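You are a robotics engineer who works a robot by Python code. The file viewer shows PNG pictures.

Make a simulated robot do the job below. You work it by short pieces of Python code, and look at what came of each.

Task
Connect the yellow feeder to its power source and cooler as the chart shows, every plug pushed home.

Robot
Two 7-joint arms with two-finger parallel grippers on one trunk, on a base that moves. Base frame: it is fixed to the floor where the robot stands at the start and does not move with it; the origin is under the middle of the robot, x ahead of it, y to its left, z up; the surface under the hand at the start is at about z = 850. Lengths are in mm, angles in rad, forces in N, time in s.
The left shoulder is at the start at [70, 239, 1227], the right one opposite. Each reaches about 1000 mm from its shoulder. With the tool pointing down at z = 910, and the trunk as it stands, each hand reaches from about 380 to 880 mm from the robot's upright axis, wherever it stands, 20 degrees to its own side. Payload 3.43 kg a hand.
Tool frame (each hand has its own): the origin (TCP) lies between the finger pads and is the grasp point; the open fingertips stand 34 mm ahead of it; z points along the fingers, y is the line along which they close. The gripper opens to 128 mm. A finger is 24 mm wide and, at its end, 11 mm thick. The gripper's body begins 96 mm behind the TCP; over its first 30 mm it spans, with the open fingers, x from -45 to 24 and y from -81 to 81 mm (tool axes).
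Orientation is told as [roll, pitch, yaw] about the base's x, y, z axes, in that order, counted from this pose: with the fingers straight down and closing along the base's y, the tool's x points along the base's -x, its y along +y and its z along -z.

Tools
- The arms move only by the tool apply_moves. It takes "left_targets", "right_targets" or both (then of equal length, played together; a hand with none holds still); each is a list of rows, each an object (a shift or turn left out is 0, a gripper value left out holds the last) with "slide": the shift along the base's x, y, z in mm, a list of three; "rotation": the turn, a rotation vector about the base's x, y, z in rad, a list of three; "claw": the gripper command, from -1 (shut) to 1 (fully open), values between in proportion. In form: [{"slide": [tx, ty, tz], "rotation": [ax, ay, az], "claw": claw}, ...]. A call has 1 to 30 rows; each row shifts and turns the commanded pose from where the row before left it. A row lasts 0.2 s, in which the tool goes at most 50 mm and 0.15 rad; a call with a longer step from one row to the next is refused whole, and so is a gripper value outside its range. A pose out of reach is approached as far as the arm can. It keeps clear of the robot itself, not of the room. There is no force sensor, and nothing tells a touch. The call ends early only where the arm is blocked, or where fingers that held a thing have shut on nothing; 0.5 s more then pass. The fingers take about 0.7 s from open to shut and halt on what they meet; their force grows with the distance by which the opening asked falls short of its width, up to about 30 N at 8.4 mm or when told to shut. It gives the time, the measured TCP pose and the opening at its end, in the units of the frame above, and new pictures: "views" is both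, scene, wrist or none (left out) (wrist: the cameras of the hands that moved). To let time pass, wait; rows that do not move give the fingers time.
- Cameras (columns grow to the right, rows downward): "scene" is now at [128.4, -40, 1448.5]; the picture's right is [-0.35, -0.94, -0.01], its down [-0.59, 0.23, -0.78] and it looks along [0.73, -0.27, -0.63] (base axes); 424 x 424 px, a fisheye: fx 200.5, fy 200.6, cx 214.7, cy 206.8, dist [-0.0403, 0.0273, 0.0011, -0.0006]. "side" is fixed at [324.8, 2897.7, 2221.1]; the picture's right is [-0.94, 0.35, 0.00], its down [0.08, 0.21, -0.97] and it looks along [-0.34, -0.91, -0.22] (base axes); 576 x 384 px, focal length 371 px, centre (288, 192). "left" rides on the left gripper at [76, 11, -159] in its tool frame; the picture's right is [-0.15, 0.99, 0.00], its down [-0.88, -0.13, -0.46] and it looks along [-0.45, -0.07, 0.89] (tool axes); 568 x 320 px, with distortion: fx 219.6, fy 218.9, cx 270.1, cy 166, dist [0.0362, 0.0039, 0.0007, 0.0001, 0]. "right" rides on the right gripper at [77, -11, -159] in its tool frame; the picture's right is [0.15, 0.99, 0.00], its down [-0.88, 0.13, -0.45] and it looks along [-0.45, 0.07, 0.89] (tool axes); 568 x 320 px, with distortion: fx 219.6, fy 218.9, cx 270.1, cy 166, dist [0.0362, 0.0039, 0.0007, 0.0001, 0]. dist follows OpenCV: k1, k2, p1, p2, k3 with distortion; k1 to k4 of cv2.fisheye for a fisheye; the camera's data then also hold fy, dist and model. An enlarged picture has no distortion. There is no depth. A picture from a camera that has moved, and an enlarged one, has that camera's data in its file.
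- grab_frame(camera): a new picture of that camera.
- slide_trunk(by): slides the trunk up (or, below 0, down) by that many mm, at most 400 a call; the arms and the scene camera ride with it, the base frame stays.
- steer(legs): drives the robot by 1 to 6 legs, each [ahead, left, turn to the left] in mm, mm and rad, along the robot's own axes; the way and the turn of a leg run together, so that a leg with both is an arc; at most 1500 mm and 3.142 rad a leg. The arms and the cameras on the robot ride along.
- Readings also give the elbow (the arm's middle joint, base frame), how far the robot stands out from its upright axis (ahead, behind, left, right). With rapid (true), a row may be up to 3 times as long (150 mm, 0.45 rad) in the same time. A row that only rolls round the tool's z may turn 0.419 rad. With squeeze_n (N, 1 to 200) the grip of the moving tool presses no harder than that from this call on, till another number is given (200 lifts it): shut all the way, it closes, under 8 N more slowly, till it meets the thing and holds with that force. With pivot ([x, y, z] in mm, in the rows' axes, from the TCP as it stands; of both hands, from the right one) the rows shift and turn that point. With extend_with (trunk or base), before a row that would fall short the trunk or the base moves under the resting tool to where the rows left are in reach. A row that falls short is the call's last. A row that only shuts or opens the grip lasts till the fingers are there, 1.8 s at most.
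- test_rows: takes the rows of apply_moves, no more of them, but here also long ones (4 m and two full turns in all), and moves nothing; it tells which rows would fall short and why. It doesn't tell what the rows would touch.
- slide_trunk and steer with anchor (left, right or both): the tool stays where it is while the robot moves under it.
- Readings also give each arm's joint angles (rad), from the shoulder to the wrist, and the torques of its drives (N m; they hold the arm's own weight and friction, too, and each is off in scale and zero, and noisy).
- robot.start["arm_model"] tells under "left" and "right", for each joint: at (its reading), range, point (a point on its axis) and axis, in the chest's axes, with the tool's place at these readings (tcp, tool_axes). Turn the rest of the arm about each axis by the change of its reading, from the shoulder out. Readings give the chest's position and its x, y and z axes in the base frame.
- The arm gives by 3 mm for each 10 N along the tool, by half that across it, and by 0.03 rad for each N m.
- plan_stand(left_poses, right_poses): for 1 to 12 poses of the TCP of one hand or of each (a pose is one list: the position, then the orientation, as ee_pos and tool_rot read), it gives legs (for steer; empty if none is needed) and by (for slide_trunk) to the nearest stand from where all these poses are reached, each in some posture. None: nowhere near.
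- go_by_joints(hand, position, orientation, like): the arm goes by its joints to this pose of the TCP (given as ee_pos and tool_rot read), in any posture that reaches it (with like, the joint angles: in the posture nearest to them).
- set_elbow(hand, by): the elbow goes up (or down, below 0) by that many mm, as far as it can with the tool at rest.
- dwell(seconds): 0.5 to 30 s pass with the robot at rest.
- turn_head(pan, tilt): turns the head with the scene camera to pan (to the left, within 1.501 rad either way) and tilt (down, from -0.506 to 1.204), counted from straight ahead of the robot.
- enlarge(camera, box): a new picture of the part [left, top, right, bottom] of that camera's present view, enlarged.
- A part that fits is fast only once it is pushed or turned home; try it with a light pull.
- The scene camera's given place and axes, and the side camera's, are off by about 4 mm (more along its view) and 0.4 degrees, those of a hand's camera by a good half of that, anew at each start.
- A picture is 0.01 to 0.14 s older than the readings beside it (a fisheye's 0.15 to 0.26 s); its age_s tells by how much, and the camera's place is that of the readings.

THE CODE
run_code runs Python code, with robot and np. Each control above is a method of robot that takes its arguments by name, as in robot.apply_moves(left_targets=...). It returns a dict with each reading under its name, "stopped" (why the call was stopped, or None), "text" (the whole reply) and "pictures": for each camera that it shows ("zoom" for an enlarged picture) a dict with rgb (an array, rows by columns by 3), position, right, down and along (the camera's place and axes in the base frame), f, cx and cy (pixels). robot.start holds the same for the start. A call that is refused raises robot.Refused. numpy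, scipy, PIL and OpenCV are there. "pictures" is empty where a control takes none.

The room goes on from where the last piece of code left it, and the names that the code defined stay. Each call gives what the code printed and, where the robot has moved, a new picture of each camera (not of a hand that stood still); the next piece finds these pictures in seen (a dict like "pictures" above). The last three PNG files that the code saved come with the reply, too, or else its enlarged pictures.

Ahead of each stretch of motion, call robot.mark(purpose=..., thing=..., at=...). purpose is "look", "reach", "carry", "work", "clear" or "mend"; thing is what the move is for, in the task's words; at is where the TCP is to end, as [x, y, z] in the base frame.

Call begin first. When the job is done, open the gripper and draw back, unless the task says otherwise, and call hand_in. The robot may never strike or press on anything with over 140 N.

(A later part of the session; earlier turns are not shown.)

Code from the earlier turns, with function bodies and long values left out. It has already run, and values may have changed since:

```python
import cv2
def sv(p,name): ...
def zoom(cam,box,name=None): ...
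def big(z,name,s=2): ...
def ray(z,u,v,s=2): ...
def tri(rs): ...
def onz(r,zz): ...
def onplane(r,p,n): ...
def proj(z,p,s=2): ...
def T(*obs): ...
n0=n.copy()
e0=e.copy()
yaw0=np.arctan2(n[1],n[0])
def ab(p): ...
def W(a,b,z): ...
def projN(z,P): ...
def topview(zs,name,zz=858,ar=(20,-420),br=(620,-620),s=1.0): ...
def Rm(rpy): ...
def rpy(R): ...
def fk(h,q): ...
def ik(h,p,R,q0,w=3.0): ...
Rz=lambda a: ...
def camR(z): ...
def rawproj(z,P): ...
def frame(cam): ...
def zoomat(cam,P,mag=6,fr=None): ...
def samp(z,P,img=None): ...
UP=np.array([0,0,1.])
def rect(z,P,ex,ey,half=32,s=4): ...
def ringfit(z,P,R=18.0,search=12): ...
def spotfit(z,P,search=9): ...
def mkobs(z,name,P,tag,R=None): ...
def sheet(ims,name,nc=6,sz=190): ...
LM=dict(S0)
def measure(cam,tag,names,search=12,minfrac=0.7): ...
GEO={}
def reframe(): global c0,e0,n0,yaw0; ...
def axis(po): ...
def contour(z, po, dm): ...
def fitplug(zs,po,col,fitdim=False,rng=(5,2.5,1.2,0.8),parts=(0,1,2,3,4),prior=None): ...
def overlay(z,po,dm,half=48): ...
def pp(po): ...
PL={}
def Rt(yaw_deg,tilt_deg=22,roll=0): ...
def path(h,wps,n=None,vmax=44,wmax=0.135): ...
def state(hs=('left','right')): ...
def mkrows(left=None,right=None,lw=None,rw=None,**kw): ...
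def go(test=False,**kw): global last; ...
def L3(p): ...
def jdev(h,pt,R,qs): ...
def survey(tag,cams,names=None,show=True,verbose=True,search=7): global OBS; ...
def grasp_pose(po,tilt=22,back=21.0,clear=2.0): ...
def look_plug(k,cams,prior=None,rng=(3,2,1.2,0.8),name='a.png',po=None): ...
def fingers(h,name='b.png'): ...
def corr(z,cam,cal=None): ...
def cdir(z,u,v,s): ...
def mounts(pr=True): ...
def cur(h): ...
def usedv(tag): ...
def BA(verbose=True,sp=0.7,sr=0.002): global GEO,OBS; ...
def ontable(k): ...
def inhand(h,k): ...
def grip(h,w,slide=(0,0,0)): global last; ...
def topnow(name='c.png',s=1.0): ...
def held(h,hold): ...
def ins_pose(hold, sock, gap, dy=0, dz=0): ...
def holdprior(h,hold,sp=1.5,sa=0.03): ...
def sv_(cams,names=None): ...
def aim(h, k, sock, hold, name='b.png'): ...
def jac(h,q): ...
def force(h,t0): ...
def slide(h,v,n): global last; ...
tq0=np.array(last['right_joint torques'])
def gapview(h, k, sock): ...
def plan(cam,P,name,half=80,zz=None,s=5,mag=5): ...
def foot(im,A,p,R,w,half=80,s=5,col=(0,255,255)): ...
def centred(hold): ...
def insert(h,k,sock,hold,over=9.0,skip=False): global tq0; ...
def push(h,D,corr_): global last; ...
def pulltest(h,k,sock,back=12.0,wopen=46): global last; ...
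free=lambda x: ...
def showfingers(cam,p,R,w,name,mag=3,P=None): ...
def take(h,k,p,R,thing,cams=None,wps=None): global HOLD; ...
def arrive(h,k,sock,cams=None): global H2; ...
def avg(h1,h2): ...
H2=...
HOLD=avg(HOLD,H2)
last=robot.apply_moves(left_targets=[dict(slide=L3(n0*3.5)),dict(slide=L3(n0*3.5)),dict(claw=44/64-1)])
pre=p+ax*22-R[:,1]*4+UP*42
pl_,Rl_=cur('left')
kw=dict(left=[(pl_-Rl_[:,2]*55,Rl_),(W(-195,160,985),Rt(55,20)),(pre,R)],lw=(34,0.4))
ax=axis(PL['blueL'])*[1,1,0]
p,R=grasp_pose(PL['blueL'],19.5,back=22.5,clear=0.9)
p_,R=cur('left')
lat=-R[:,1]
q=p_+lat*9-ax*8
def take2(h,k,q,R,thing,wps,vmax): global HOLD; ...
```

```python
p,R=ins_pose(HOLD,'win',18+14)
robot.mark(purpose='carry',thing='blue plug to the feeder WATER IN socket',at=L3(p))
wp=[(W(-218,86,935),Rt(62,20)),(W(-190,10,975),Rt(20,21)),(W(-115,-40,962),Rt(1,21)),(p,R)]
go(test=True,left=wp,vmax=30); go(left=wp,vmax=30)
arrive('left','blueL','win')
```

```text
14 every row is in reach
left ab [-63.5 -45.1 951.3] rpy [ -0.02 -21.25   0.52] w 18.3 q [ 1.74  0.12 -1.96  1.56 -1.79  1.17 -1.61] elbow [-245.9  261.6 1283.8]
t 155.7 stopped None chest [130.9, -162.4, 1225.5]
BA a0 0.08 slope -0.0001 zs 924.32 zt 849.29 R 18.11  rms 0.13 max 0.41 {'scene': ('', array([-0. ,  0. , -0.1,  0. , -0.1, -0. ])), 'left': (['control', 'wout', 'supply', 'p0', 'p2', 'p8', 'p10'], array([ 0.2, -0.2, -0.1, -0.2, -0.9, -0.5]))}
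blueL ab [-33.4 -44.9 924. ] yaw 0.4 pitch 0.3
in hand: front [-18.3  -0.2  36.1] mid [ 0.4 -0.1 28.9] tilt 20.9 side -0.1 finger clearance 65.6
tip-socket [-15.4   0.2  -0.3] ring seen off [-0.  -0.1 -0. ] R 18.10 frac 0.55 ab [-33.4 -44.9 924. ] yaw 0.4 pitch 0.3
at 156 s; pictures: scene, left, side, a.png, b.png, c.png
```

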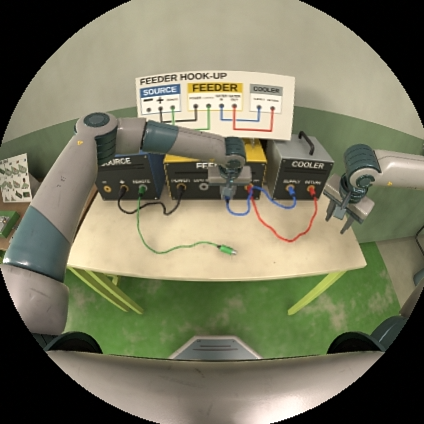

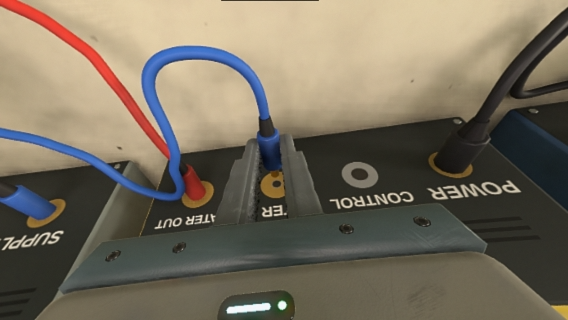

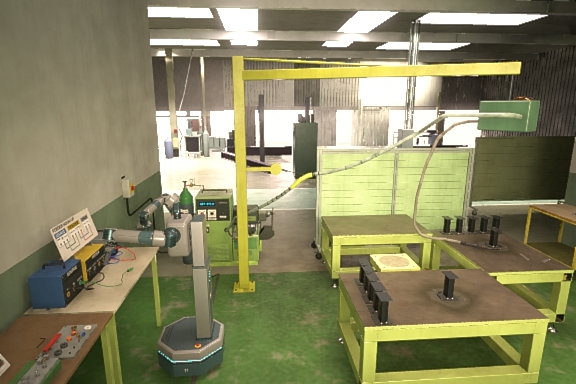

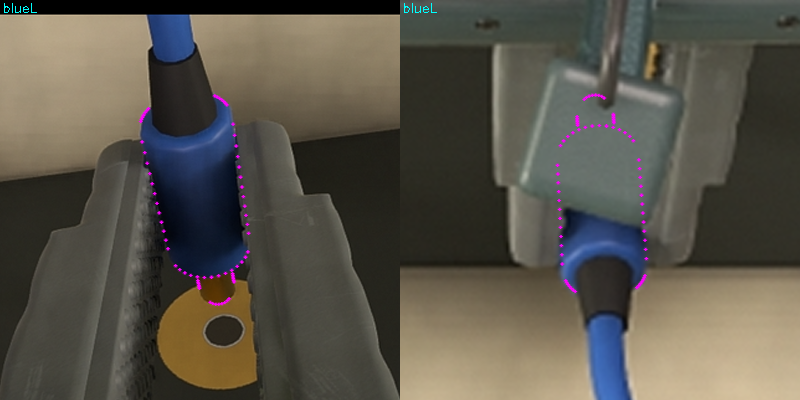

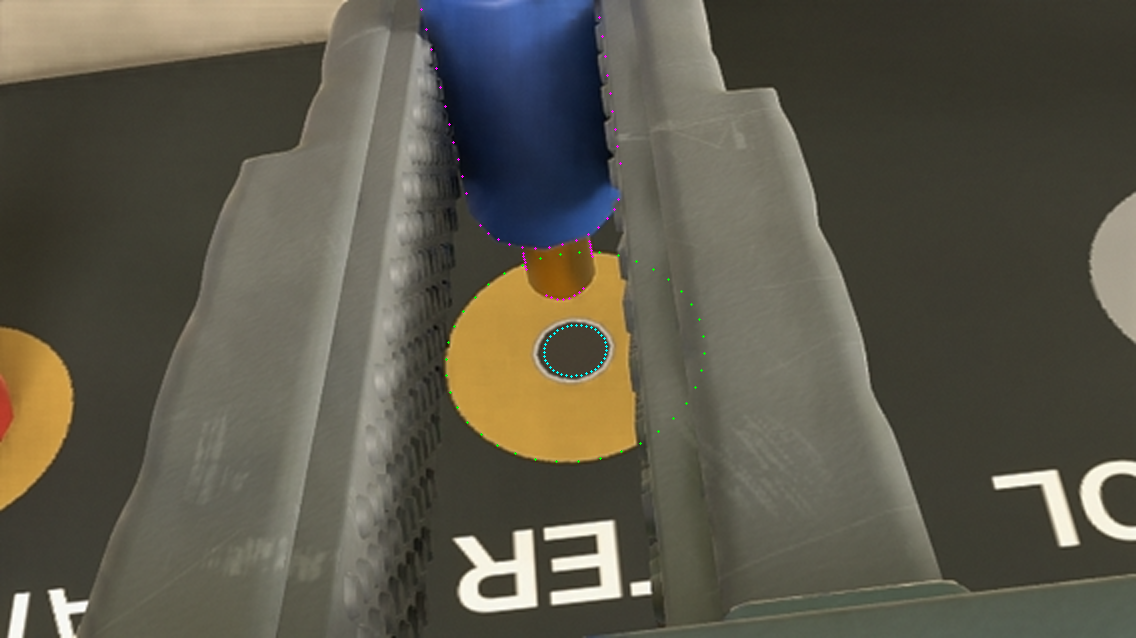

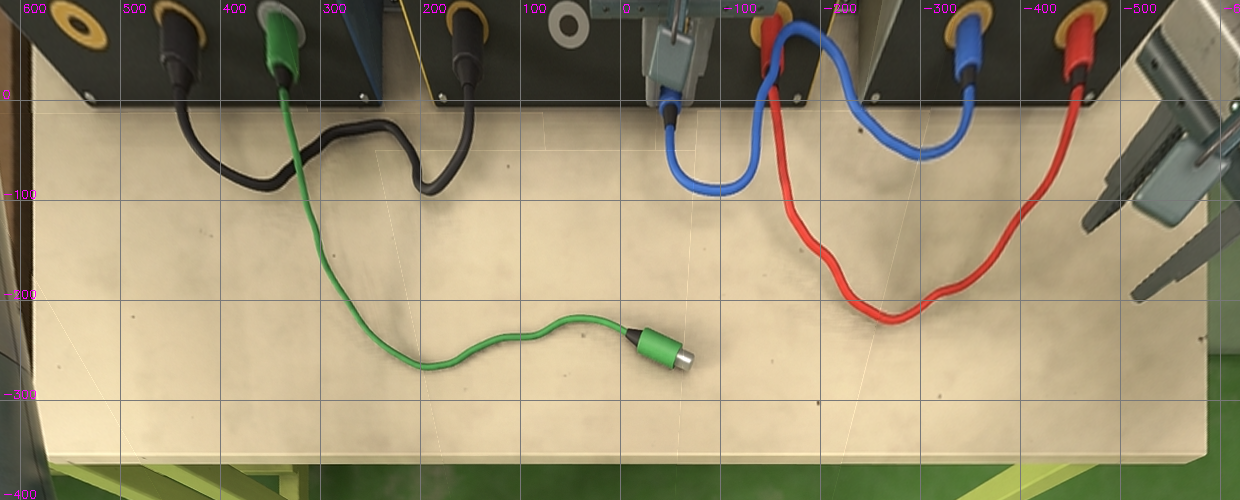

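```python
HOLD=avg(HOLD,H2)
def pulltest(h,k,sock,g0,back=13.0,wopen=46,fwd=5.0):
    global last
    nm={'wout':'WATER OUT','win':'WATER IN','plus':'+'}.get(sock,sock.upper())
    p,R=cur(h); robot.mark(purpose='work',thing='light pull on the %s plug in %s'%(k[:-1],nm),at=L3(p))
    slide(h,-n0*back,3); F=force(h,tq0); sv_(['scene',h]); g,z=gapview(h,k,sock)
    if g-g0>1.0: big(z,'b.png'); print('came out'); return False
    robot.mark(purpose='clear',thing='%s plug in %s'%(k[:-1],nm),at=L3(p-R[:,2]*55))
    last=robot.apply_moves(**{h+'_targets':[dict(slide=L3(n0*fwd)),dict(claw=wopen/64-1)]})
    sv_(['scene',h]); g,z=gapview(h,k,sock); big(z,'b.png'); return True
if insert('left','blueL','win',HOLD,over=10):
    g,z=gapview('left','blueL','win')
    if g<0.5: ok=pulltest('left','blueL','win',g,back=13.5); topnow('a.png')
```

```text
left ab [-51.2 -44.8 950.1] rpy [  0.06 -20.57   0.47] w 18.3 q [ 1.73  0.11 -1.95  1.51 -1.77  1.16 -1.66] elbow [-245.8  258.9 1280.7]
t 157.0 stopped None chest [130.9, -162.4, 1225.5]
BA a0 -0.13 slope 0.0000 zs 924.34 zt 849.33 R 18.11  rms 0.13 max 0.41 {'scene': ('', array([ 0. ,  0. , -0. , -0. , -0.1, -0. ])), 'left': (['control', 'supply', 'p0', 'p2', 'p10'], array([ 0.4,  0.1, -0.1, -0.9,  0. , -0.8]))}
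tip-socket [-3.   0.9 -1.2] ring seen off [ 0. -0. -0.] R 18.11 frac 0.30 ab [-21.  -44.2 923.2] yaw 0.2 pitch -0.3
not lined up
at 157 s; pictures: scene, left, side, b.png
```

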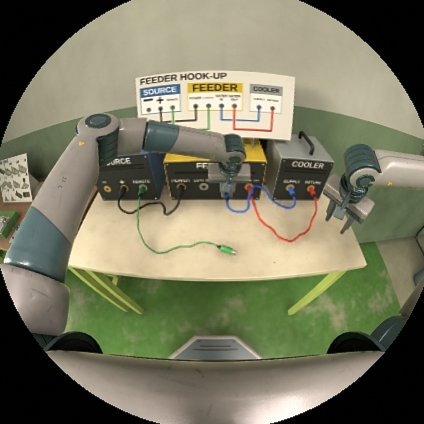

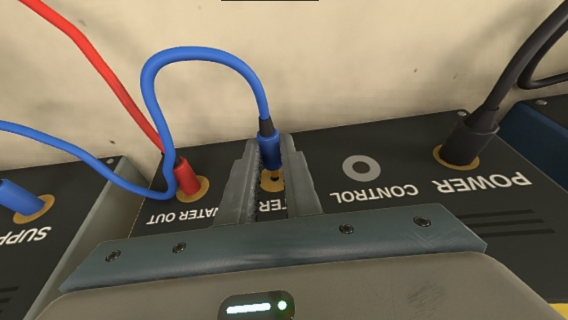

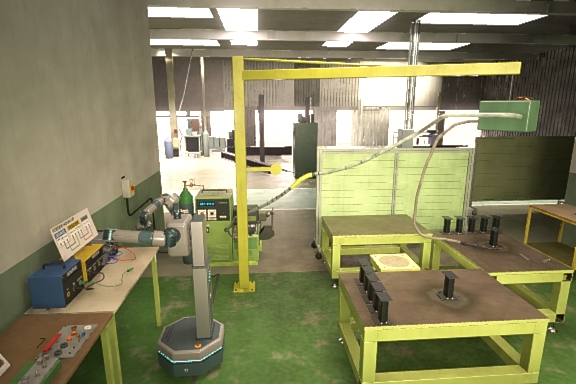

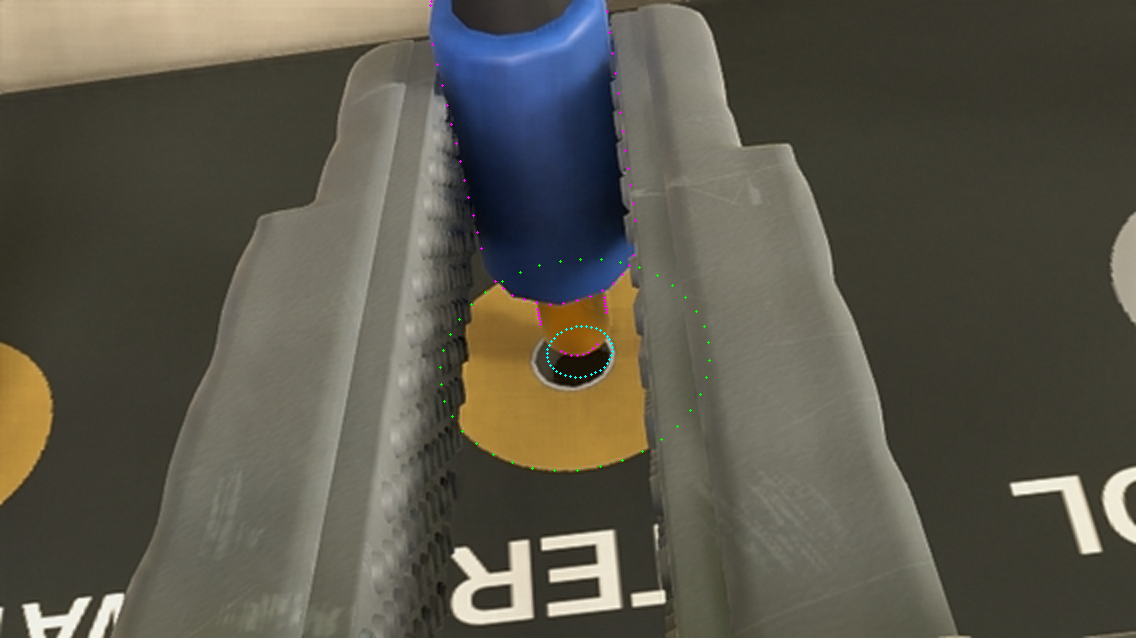

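```python
slide('left',n0*1.0-e0*0.9+UP*1.4,1); sv_(['scene','left'])
if insert('left','blueL','win',HOLD,over=10,skip=True):
    g,z=gapview('left','blueL','win')
    if g<0.5: ok=pulltest('left','blueL','win',g,back=13.5); topnow('a.png')
```

```text
stopped None w 18.3 t 157.5
BA a0 0.02 slope 0.0000 zs 924.39 zt 849.40 R 18.11  rms 0.13 max 0.40 {'scene': ('', array([-0.1,  0.1, -0.1, -0. , -0.1, -0.1])), 'left': (['control', 'wout', 'supply', 'p0', 'p2', 'p10'], array([-0.4, -0.5,  0.5,  0.4,  0.6,  1.4]))}
tip-socket [-1.6  0.2  0.2] ring seen off [-0.   0.1 -0. ] R 18.14 frac 0.29 ab [-19.6 -44.8 924.7] yaw 0.1 pitch -0.4
stopped None w 18.3 t 159.3
force by hand (ahead,left,up) [21.1 -3.  -0.1] dtau [ 6.3  4.1  0.9 -8.  -4.6 -1.9 -0. ]
BA a0 0.07 slope 0.0000 zs 924.30 zt 849.29 R 18.11  rms 0.14 max 0.41 {'scene': ('', array([ 0. , -0.3,  1. , -0.5,  0.1, -0.1])), 'left': (['control', 'wout', 'p0', 'p2', 'p10'], array([ 0.6, -0.1,  0.2, -0.2,  1.1,  0.3]))}
tip-socket [18.1 -0.2 -0.3] ring seen off [0.  0.  0.5] R 17.60 frac 0.21 ab [  0.1 -45.2 924.4] yaw 0.0 pitch -1.5
rim 9.70 ring 18.16 -> gap 0.11
rim 9.70 ring 18.16 -> gap 0.11
stopped None w 18.3 t 160.4
force by hand (ahead,left,up) [-6.4  1.   1.3] dtau [-0.6 -0.2 -0.1  2.5  1.4  0.4  0.2]
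BA a0 0.03 slope -0.0001 zs 924.42 zt 849.41 R 18.11  rms 0.14 max 0.41 {'scene': ('', array([-0.2,  0.4, -1.4,  0.2, -0.1, -0.2])), 'left': (['control', 'wout', 'supply', 'p0', 'p2', 'p10'], array([ 0.3, -0.9, -0. ,  1.5,  1.1, -0.6]))}
rim 9.26 ring 18.14 -> gap 0.57
BA a0 -0.03 slope -0.0000 zs 924.50 zt 849.50 R 18.11  rms 0.14 max 0.40 {'scene': ('', array([-0.2,  0.2, -0.9,  0.1, -0.1, -0.1])), 'left': (['control', 'win', 'wout', 'p0', 'p2', 'p10'], array([ 0.3, -0.4,  0. , -0.2, -0.3, -0.2]))}
rim 9.30 ring 18.14 -> gap 0.52
at 161 s; pictures: scene, left, side, c.png, b.png, a.png
```

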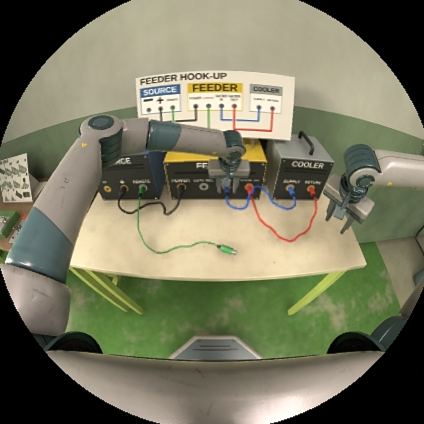

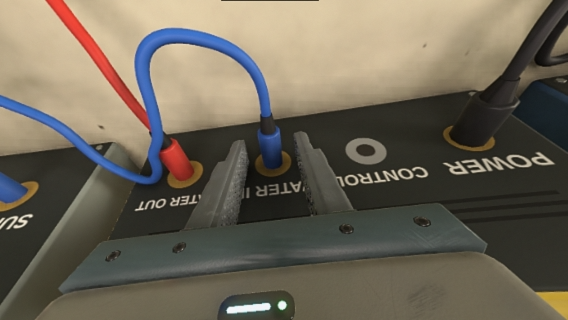

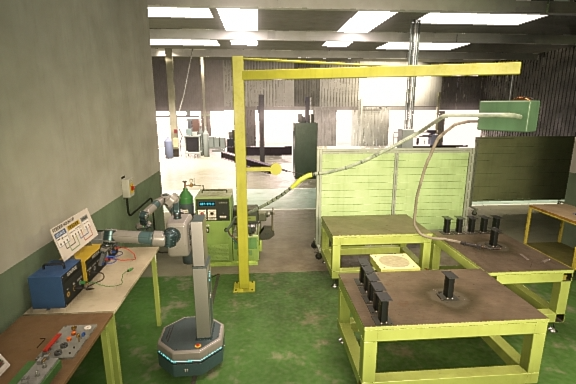

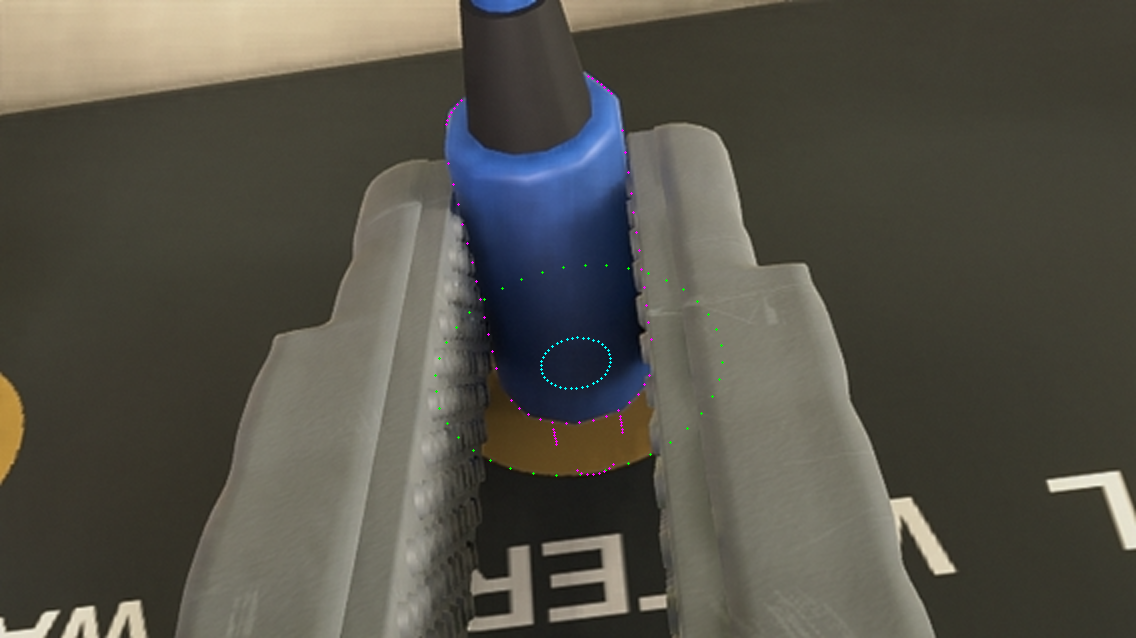

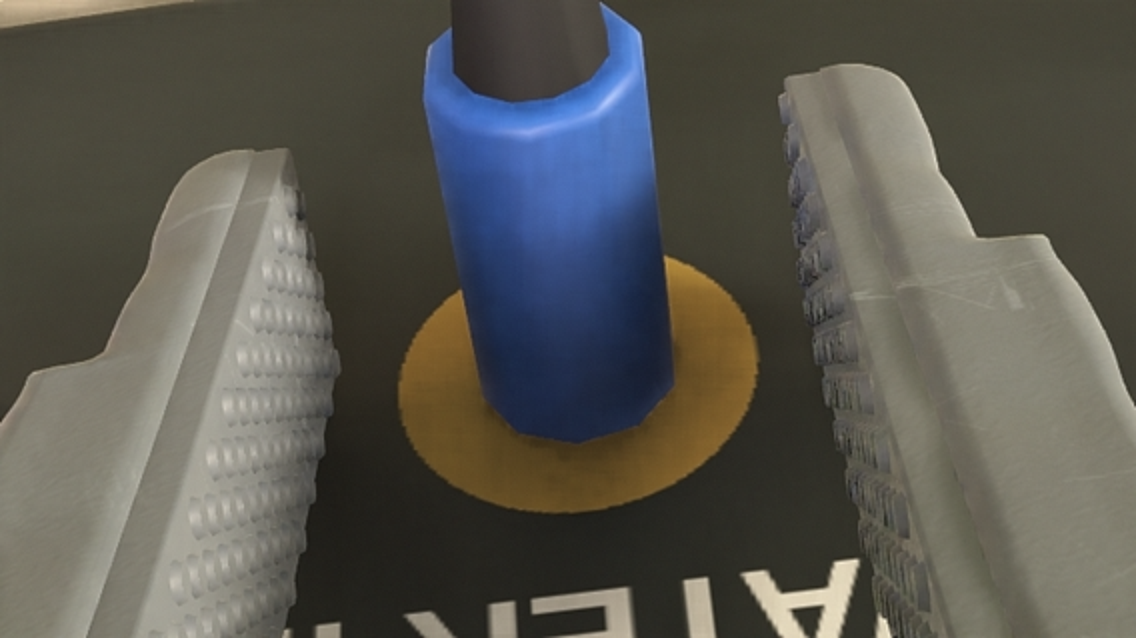

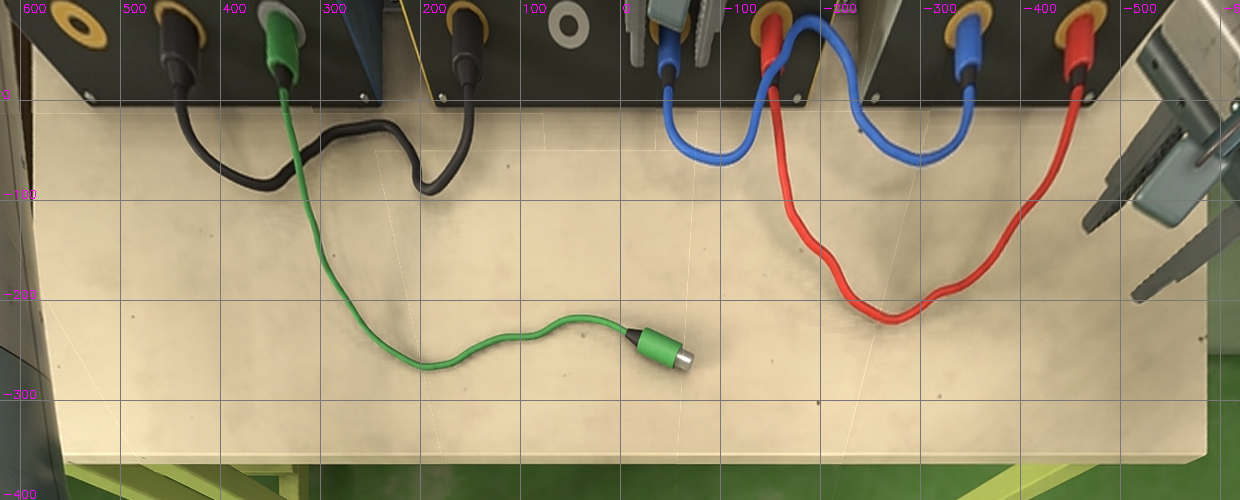

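```python
zs=look_plug('greenR',['scene'],po=np.r_[W(-256,-58,GEO['zt']+12),yaw0+np.radians(-115),0],prior=ontable('greenR'))
p,R=grasp_pose(PL['greenR'],20,back=22,clear=2); pre=p-R[:,2]*55
pl_,Rl_=cur('left')
robot.mark(purpose='reach',thing='right plug of the green lead',at=L3(p))
kw=dict(left=[(pl_-Rl_[:,2]*65,Rl_),(W(-215,420,1070),Rt(20,21))],right=[(W(-250,-90,1005),Rt(-102,20)),(pre,R)],lw=(128,0.35))
go(test=True,**kw); go(**kw)
sv_(['scene','left','right']); state(['right'])
zs=look_plug('greenR',['right','scene'],prior=lambda x:[(x[2]-GEO['zt']-11.8)/1.5,x[4]/.06]); topnow()
```

```text
greenR ab [-256.7  -57.2  861.3] yaw -115.5 pitch 0.1
15 every row is in reach
left ab [-214.7  421.2 1068.5] rpy [  0.11 -20.99  20.07] w 127.9 q [ 2.14  1.24 -2.05  2.22 -1.75  1.42 -1.84] elbow [-530.5  636.6 1302.1]
right ab [-233.3  -10.5  940.6] rpy [   0.02  -20.13 -115.82] w 51.5 q [ 1.77  0.1  -2.    1.71 -1.27  1.47  0.39] elbow [-243.4 -247.1 1300.8]
t 165.6 stopped None chest [132.2, -157.4, 1226.9]
BA a0 0.21 slope 0.0002 zs 924.49 zt 849.47 R 18.11  rms 0.14 max 0.39 {'scene': ('', array([-0.3, -0.1,  0.1, -0.4,  0.2, -0.1])), 'left': (['minus', 'p1', 'p7', 'p10'], array([-0.1,  0. , -0.3, -0.1, -0. ,  0.2])), 'right': (['p2', 'p3', 'p5', 'p8'], array([-0.5,  0.3, -0. , -0.7,  0.3, -1.3]))}
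right ab [-234.2  -10.7  941. ] rpy [  -0.02  -20.18 -115.73] w 51.5 q [ 1.77  0.1  -2.    1.71 -1.27  1.47  0.39] elbow [-243.6 -247.  1300.8]
t 165.6 stopped None chest [132.2, -157.4, 1226.9]
greenR ab [-256.5  -57.7  860.4] yaw -115.0 pitch -1.6
at 166 s; pictures: scene, right, left, side, a.png, c.png
```

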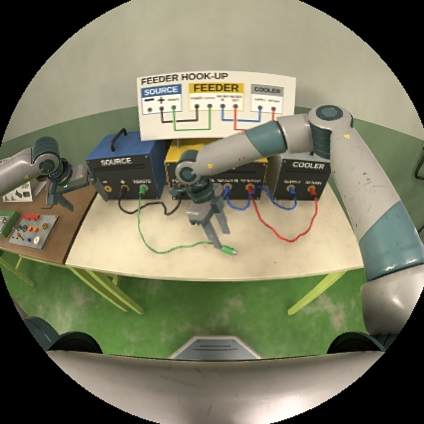

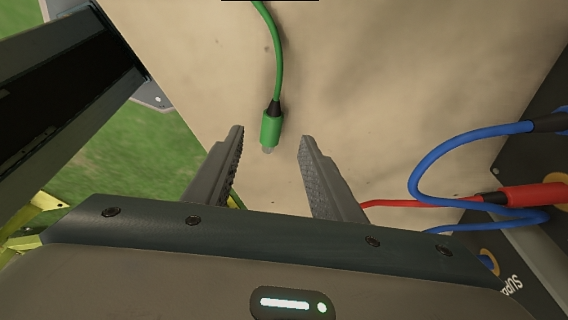

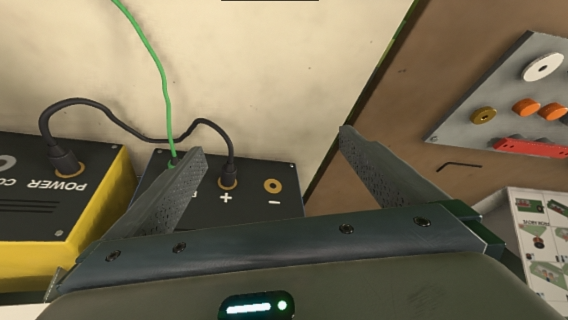

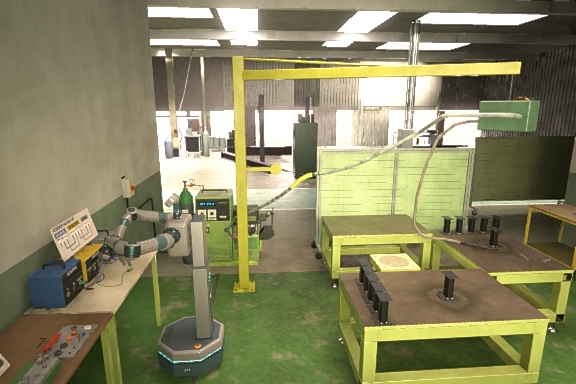

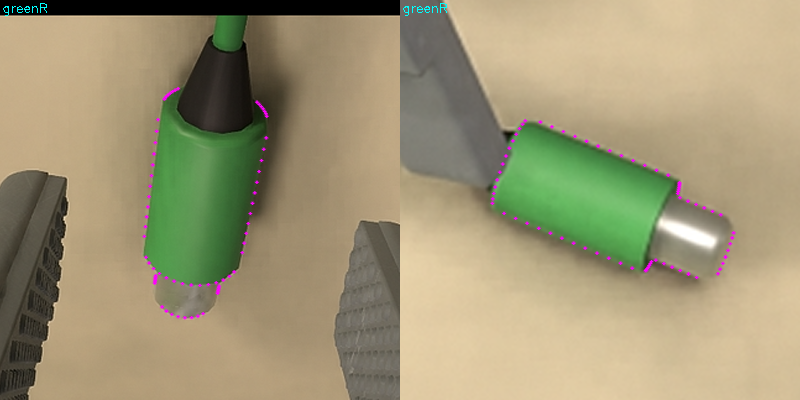

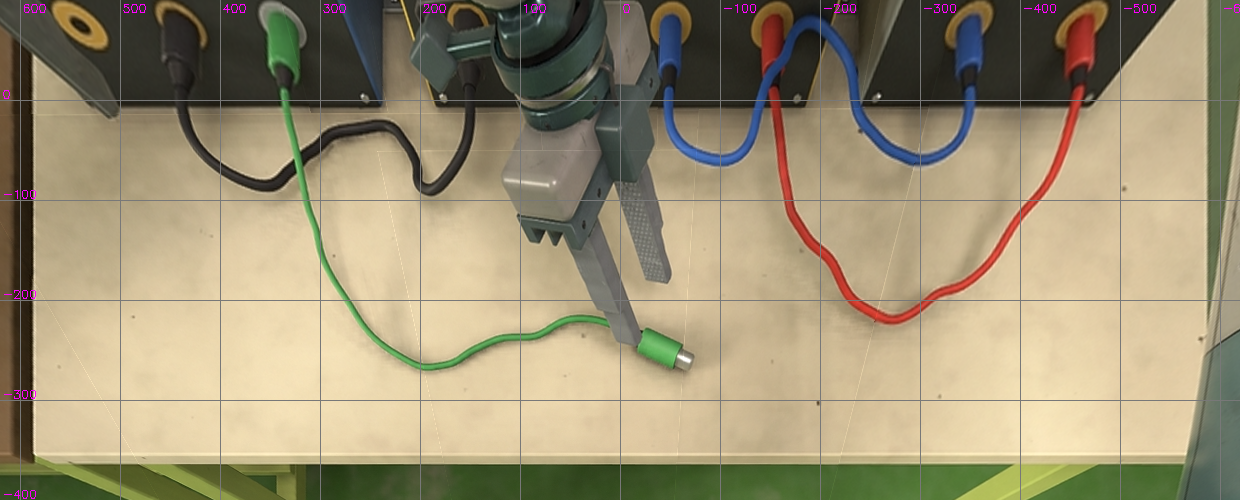

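```python
p,R=grasp_pose(PL['greenR'],20,back=22,clear=1.5)
ok=take('right','greenR',p,R,'right plug of the green lead')
if ok and 19<last['right_grip_width']<26:
    p,R=ins_pose(HOLD,'control',16+12)
    robot.mark(purpose='carry',thing='green plug to the feeder CONTROL socket',at=L3(p))
    wp=[(W(-238,-22,925),Rt(-106,21)),(W(-170,22,965),Rt(-50,21)),(W(-95,43,956),Rt(-8,21)),(p,R)]
    go(test=True,right=wp,vmax=32); go(right=wp,vmax=32)
    arrive('right','greenR','control')
```

```text
right ab [-244.1  -28.8  887.1] rpy [  -0.01  -19.98 -114.74] w 51.5 q [ 1.71  0.11 -2.07  1.75 -1.36  1.39  0.41] elbow [-239.8 -258.8 1270. ]
t 167.2 stopped None chest [132.2, -157.4, 1227.2]
BA a0 0.07 slope -0.0000 zs 924.48 zt 849.44 R 18.11  rms 0.14 max 0.38 {'scene': ('', array([-0. , -0. ,  0. , -0.2, -0. ,  0.1])), 'right': (['p2', 'p5', 'p8'], array([ 0.6,  0.6,  0.4, -1.1, -0.1,  1.2]))}
greenR ab [-256.6  -57.9  860.3] yaw -114.9 pitch -1.2
in hand: front [-20.1  -0.4  35.7] mid [-1.4 -0.4 28.5] tilt 21.2 side 0.0 finger clearance 1.6
off target [ 0.1 -0.5  0.1]
width 22.8 None 167.9
BA a0 0.27 slope -0.0002 zs 924.52 zt 849.44 R 18.11  rms 0.14 max 0.39 {'scene': ('', array([-0.1, -0.1,  0.2, -0.5,  0.1, -0. ])), 'right': (['p2', 'p5', 'p8'], array([-0.6,  1.1,  0.4, -1.9, -0.3, -0.3]))}
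greenR ab [-256.   -57.8  860.8] yaw -115.1 pitch -1.1
in hand: front [-19.9  -0.1  35.3] mid [-1.3 -0.  28.1] tilt 21.2 side -0.2 finger clearance 1.6
17 every row is in reach
right ab [-59.9  42.6 949.3] rpy [  0.12 -21.14  -0.01] w 22.8 q [ 1.77  0.12 -2.01  1.57 -1.76  1.12 -1.6 ] elbow [-246.8 -261.  1296. ]
t 172.0 stopped None chest [131.8, -158.0, 1224.9]
BA a0 0.04 slope 0.0001 zs 924.26 zt 849.18 R 18.10  rms 0.14 max 0.42 {'scene': ('', array([ 0. , -0.2,  0.3, -0.3,  0.1,  0.1])), 'right': (['win', 'wout', 'p0', 'p2', 'p10'], array([-0.3,  0.5, -0.5, -1.2, -0.1, -0.3]))}
greenR ab [-29.9  42.4 923.4] yaw -1.1 pitch -0.1
in hand: front [-19.9  -0.3  35.4] mid [-1.3  0.1 28.2] tilt 21.2 side -1.1 finger clearance 64.1
tip-socket [-13.9  -2.9  -0.9] ring seen off [ 0.  -0.1 -0. ] R 18.09 frac 0.53 ab [-29.9  42.4 923.4] yaw -1.1 pitch -0.1
at 172 s; pictures: scene, right, side, a.png, b.png, c.png
```

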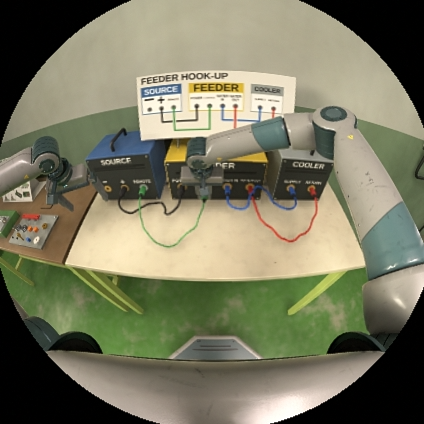

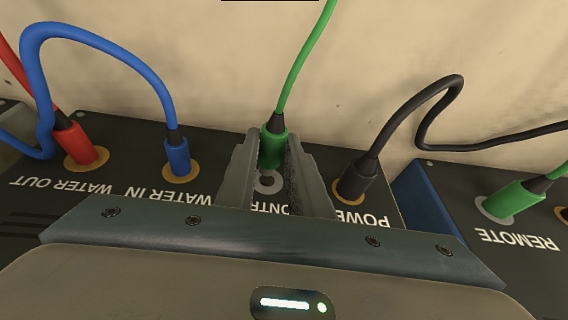

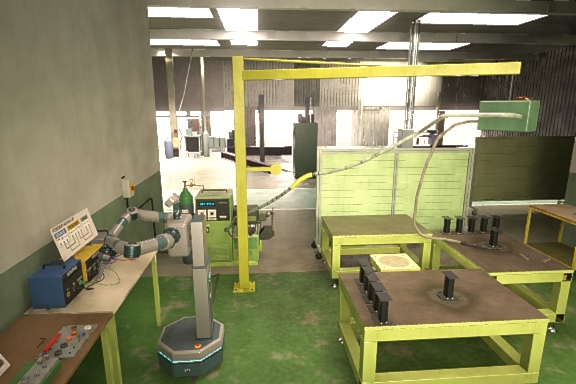

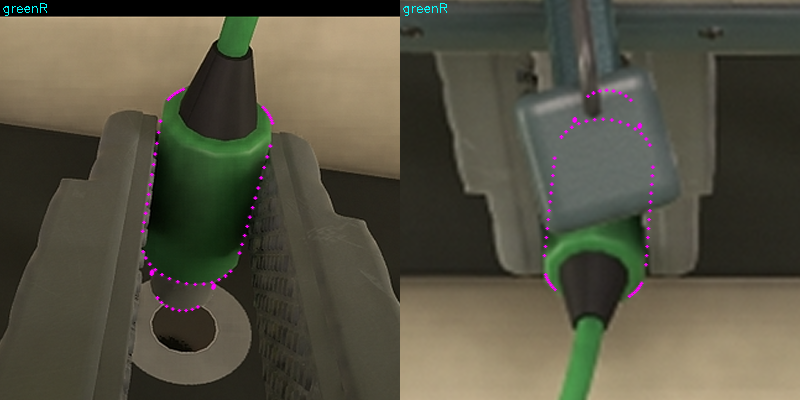

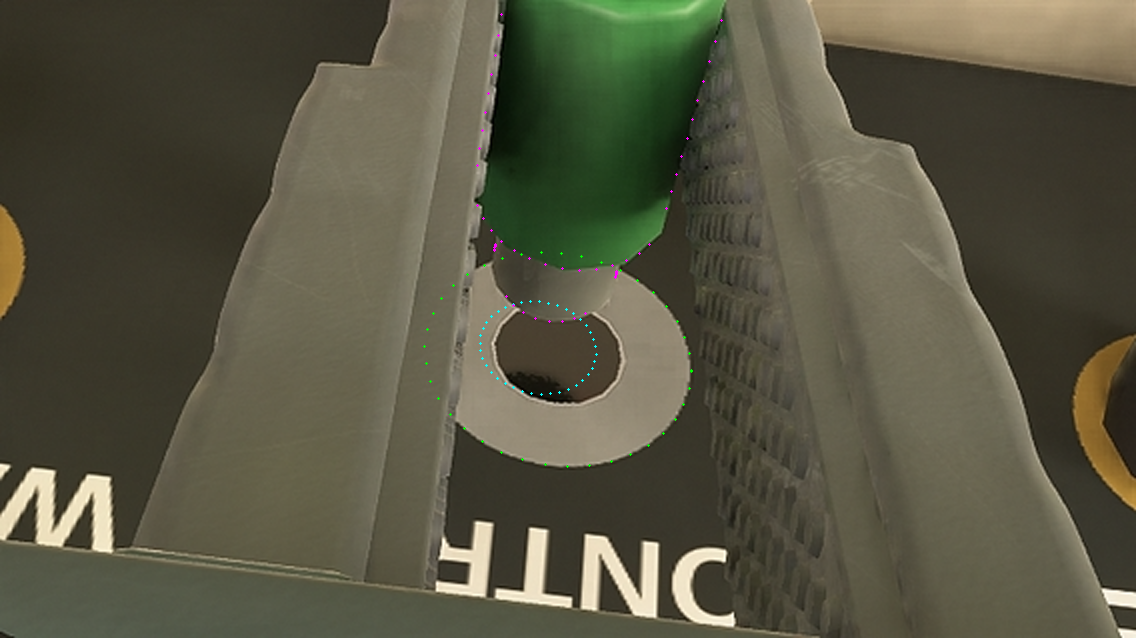

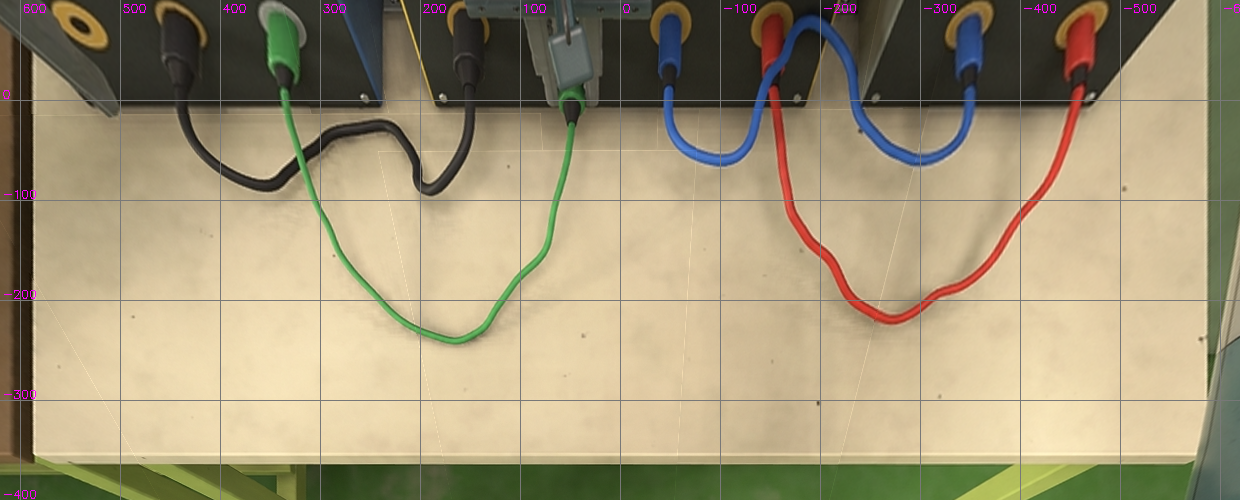

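```python
HOLD=avg(HOLD,H2)
if insert('right','greenR','control',HOLD,over=11):
    g,z=gapview('right','greenR','control')
    if g<0.6: ok=pulltest('right','greenR','control',g,back=14,wopen=48,fwd=4); topnow('a.png')
```

```text
right ab [-52.5  45.6 951.4] rpy [ -0.01 -20.95   0.55] w 22.8 q [ 1.76  0.11 -2.    1.52 -1.74  1.11 -1.65] elbow [-244.8 -252.9 1293.5]
t 173.1 stopped None chest [131.8, -158.1, 1224.9]
BA a0 -0.33 slope -0.0006 zs 924.00 zt 848.89 R 18.10  rms 0.13 max 0.40 {'scene': ('', array([-0.2, -0. ,  0.1, -0.2,  0. , -0.2])), 'right': (['win', 'wout', 'p0', 'p10'], array([-0.4,  0.5,  1.6, -1.3,  0.3, -0.8]))}
tip-socket [-3.   0.6 -0.3] ring seen off [-0.  -0.1 -0.1] R 18.11 frac 0.43 ab [-19.   45.7 923.8] yaw -0.1 pitch -0.2
stopped None w 22.8 t 174.8
force by hand (ahead,left,up) [23.6  4.4  1.2] dtau [ 8.4  4.2  1.5 -8.5 -5.2 -2.3 -0.3]
BA a0 0.06 slope -0.0000 zs 923.82 zt 848.71 R 18.10  rms 0.14 max 0.41 {'scene': ('', array([-0. , -0.2,  1.1,  0. , -0.2, -0.2])), 'right': (['win', 'wout', 'p0', 'p10'], array([ 0.4, -0.1, -0.1,  0.2,  0.8,  1. ]))}
tip-socket [16.5 -0.  -0.7] ring seen off [ 0.  -0.2 -0.3] R 18.34 frac 0.26 ab [  0.5  45.  923.5] yaw 0.0 pitch -1.4
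rim 11.60 ring 18.10 -> gap 0.20
rim 11.60 ring 18.10 -> gap 0.20
stopped None w 22.8 t 175.7
force by hand (ahead,left,up) [-2.2  2.2  1. ] dtau [ 0.4 -1.2  0.9  2.1  0.4 -0.6 -0.1]
BA a0 0.04 slope -0.0000 zs 923.79 zt 848.67 R 18.10  rms 0.14 max 0.38 {'scene': ('', array([-0.1,  0.2, -1.1, -0. ,  0.1,  0. ])), 'right': (['win', 'wout', 'p0', 'p10'], array([-0.1,  0.4, -0.7, -0. ,  0.6, -1.6]))}
rim 11.26 ring 18.06 -> gap 0.53
BA a0 -0.33 slope 0.0004 zs 923.74 zt 848.63 R 18.10  rms 0.14 max 0.37 {'scene': ('', array([ 0. , -0.1,  0.1, -0.2,  0.1,  0.1])), 'right': (['win', 'wout', 'p0', 'p10'], array([ 0.7, -0.3, -0.7,  1. ,  0.4, -0. ]))}
rim 11.32 ring 18.18 -> gap 0.58
at 176 s; pictures: scene, right, side, c.png, b.png, a.png
```

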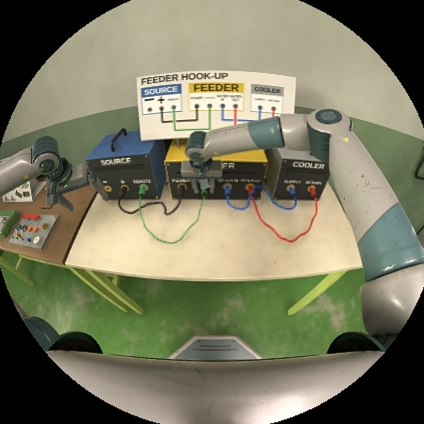

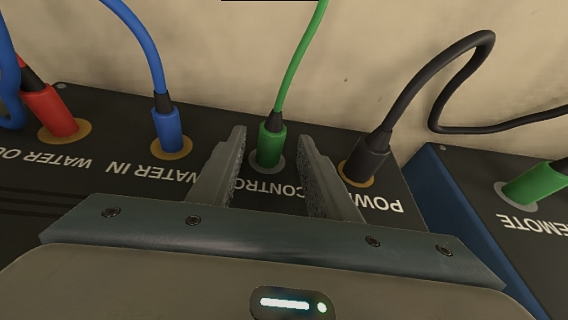

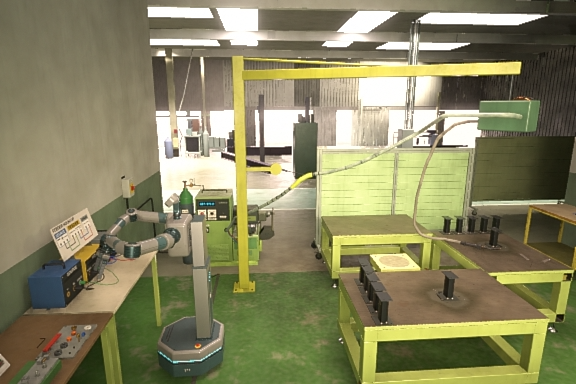

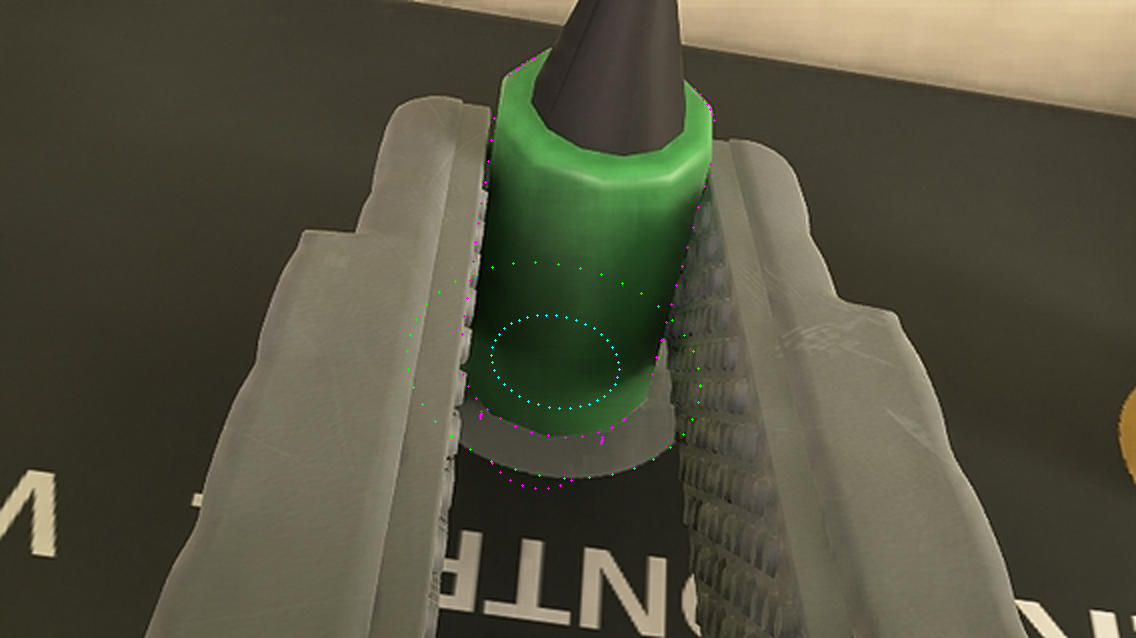

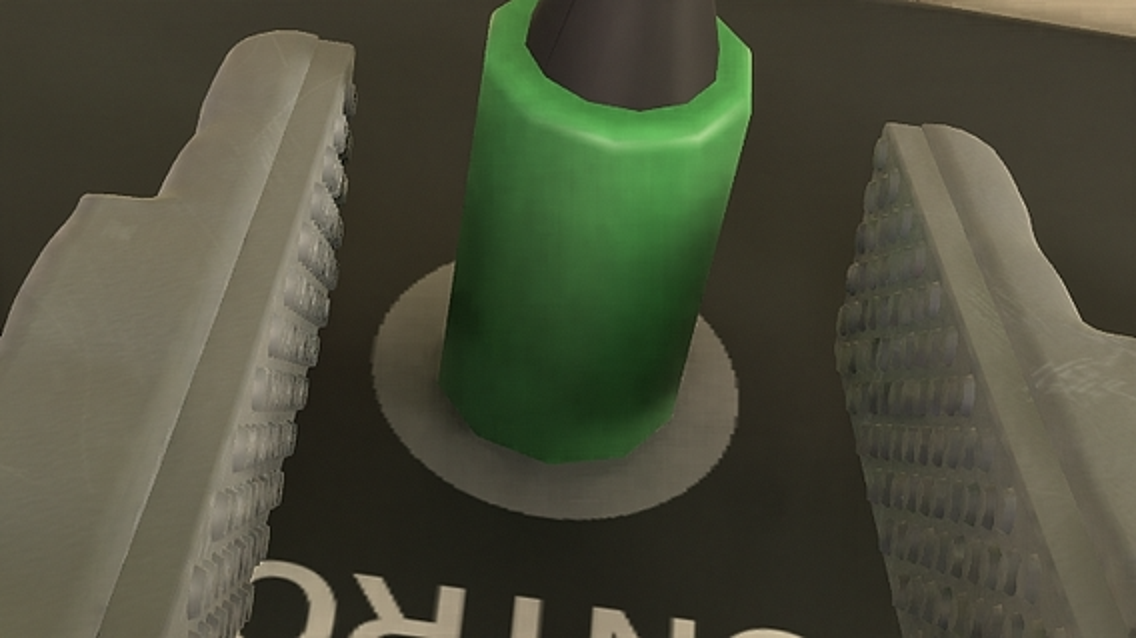

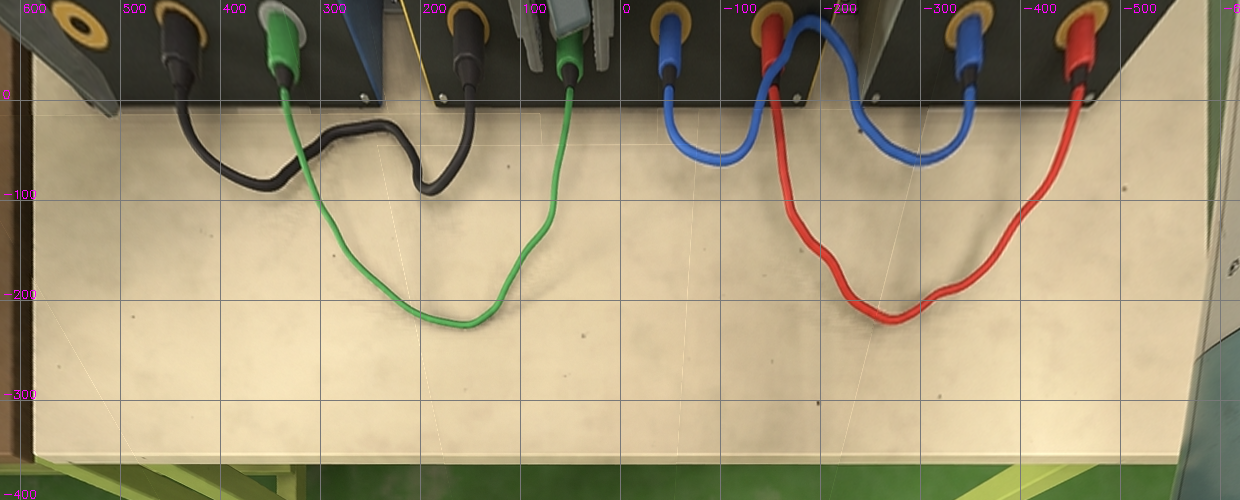

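```python
SEAT=[('blackL','plus'),('greenL','remote'),('blackR','power'),('greenR','control'),('blueL','win'),('redL','wout'),('blueR','supply'),('redR','return')]
def crop(cam,P,half=40,mag=6):
    z=zoomat(cam,P,mag)
    if z is None: return None
    cu=np.array(projN(z,P)); sc=z['f']/((P-z['position'])@z['along']); k=300/(2*half*sc)
    return cv2.warpAffine(z['rgb'],np.array([[k,0,150-k*cu[0]],[0,k,150-k*cu[1]]]),(300,300),flags=cv2.INTER_CUBIC)
for k,s in SEAT[1:6]: print(s,end=' '); gapview('right',k,s)
big(zoomat('right',LM['remote']-12*n0,6),'a.png')
pr_,Rr_=cur('right')
robot.mark(purpose='clear',thing='green plug in CONTROL',at=L3(W(-230,-300,1070)))
kw=dict(right=[(pr_-Rr_[:,2]*75,Rr_),(W(-230,-300,1070),Rt(-20,21))],rw=(128,0.4))
go(test=True,**kw); go(**kw)
sv_(['scene','left','right'])
for k,s in SEAT: print(s,end=' '); gapview('scene',k,s)
sheet([(s,crop('scene',LM[s]-15*n0,45)) for k,s in SEAT],'b.png',4,300)
big(zoom('scene',[85,60,335,260]),'c.png',3)
```

```text
remote rim 12.22 ring 18.42 -> gap -0.05
power rim 13.54 ring 18.26 -> gap 0.27
control rim 11.30 ring 18.18 -> gap 0.60
win rim 9.68 ring 18.14 -> gap 0.10
wout rim 10.12 ring 18.14 -> gap -0.23
13 every row is in reach
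right ab [-230.3 -298.9 1069.6] rpy [  0.23 -21.24 -20.01] w 128.1 q [ 2.17  0.98 -2.09  2.37 -1.73  1.38 -1.43] elbow [-437.5 -580.9 1359.7]
t 180.2 stopped None chest [129.4, -160.4, 1225.5]
BA a0 0.08 slope 0.0003 zs 924.29 zt 849.15 R 18.10  rms 0.14 max 0.35 {'scene': ('', array([ 0.3,  0.1, -0.3,  0.1, -0.5,  0.1])), 'left': (['minus', 'p1', 'p7', 'p10'], array([ 0.2, -0.7, -0.5,  1.7,  0.6,  0.2])), 'right': (['win', 'supply', 'return', 'p0', 'p2'], array([-0.6,  0.1, -0.5, -0.2,  0.2, -0.6]))}
plus rim 12.68 ring 18.28 -> gap 1.11
remote rim 10.88 ring 18.24 -> gap 1.07
power rim 13.08 ring 18.10 -> gap 0.70
control rim 11.52 ring 18.36 -> gap 0.63
win rim 8.92 ring 17.98 -> gap 0.82
wout rim 8.96 ring 17.86 -> gap 0.62
supply rim 9.20 ring 18.30 -> gap 0.75
return rim 9.58 ring 19.44 -> gap 1.38
at 180 s; pictures: scene, right, side, a.png, b.png, c.png
```

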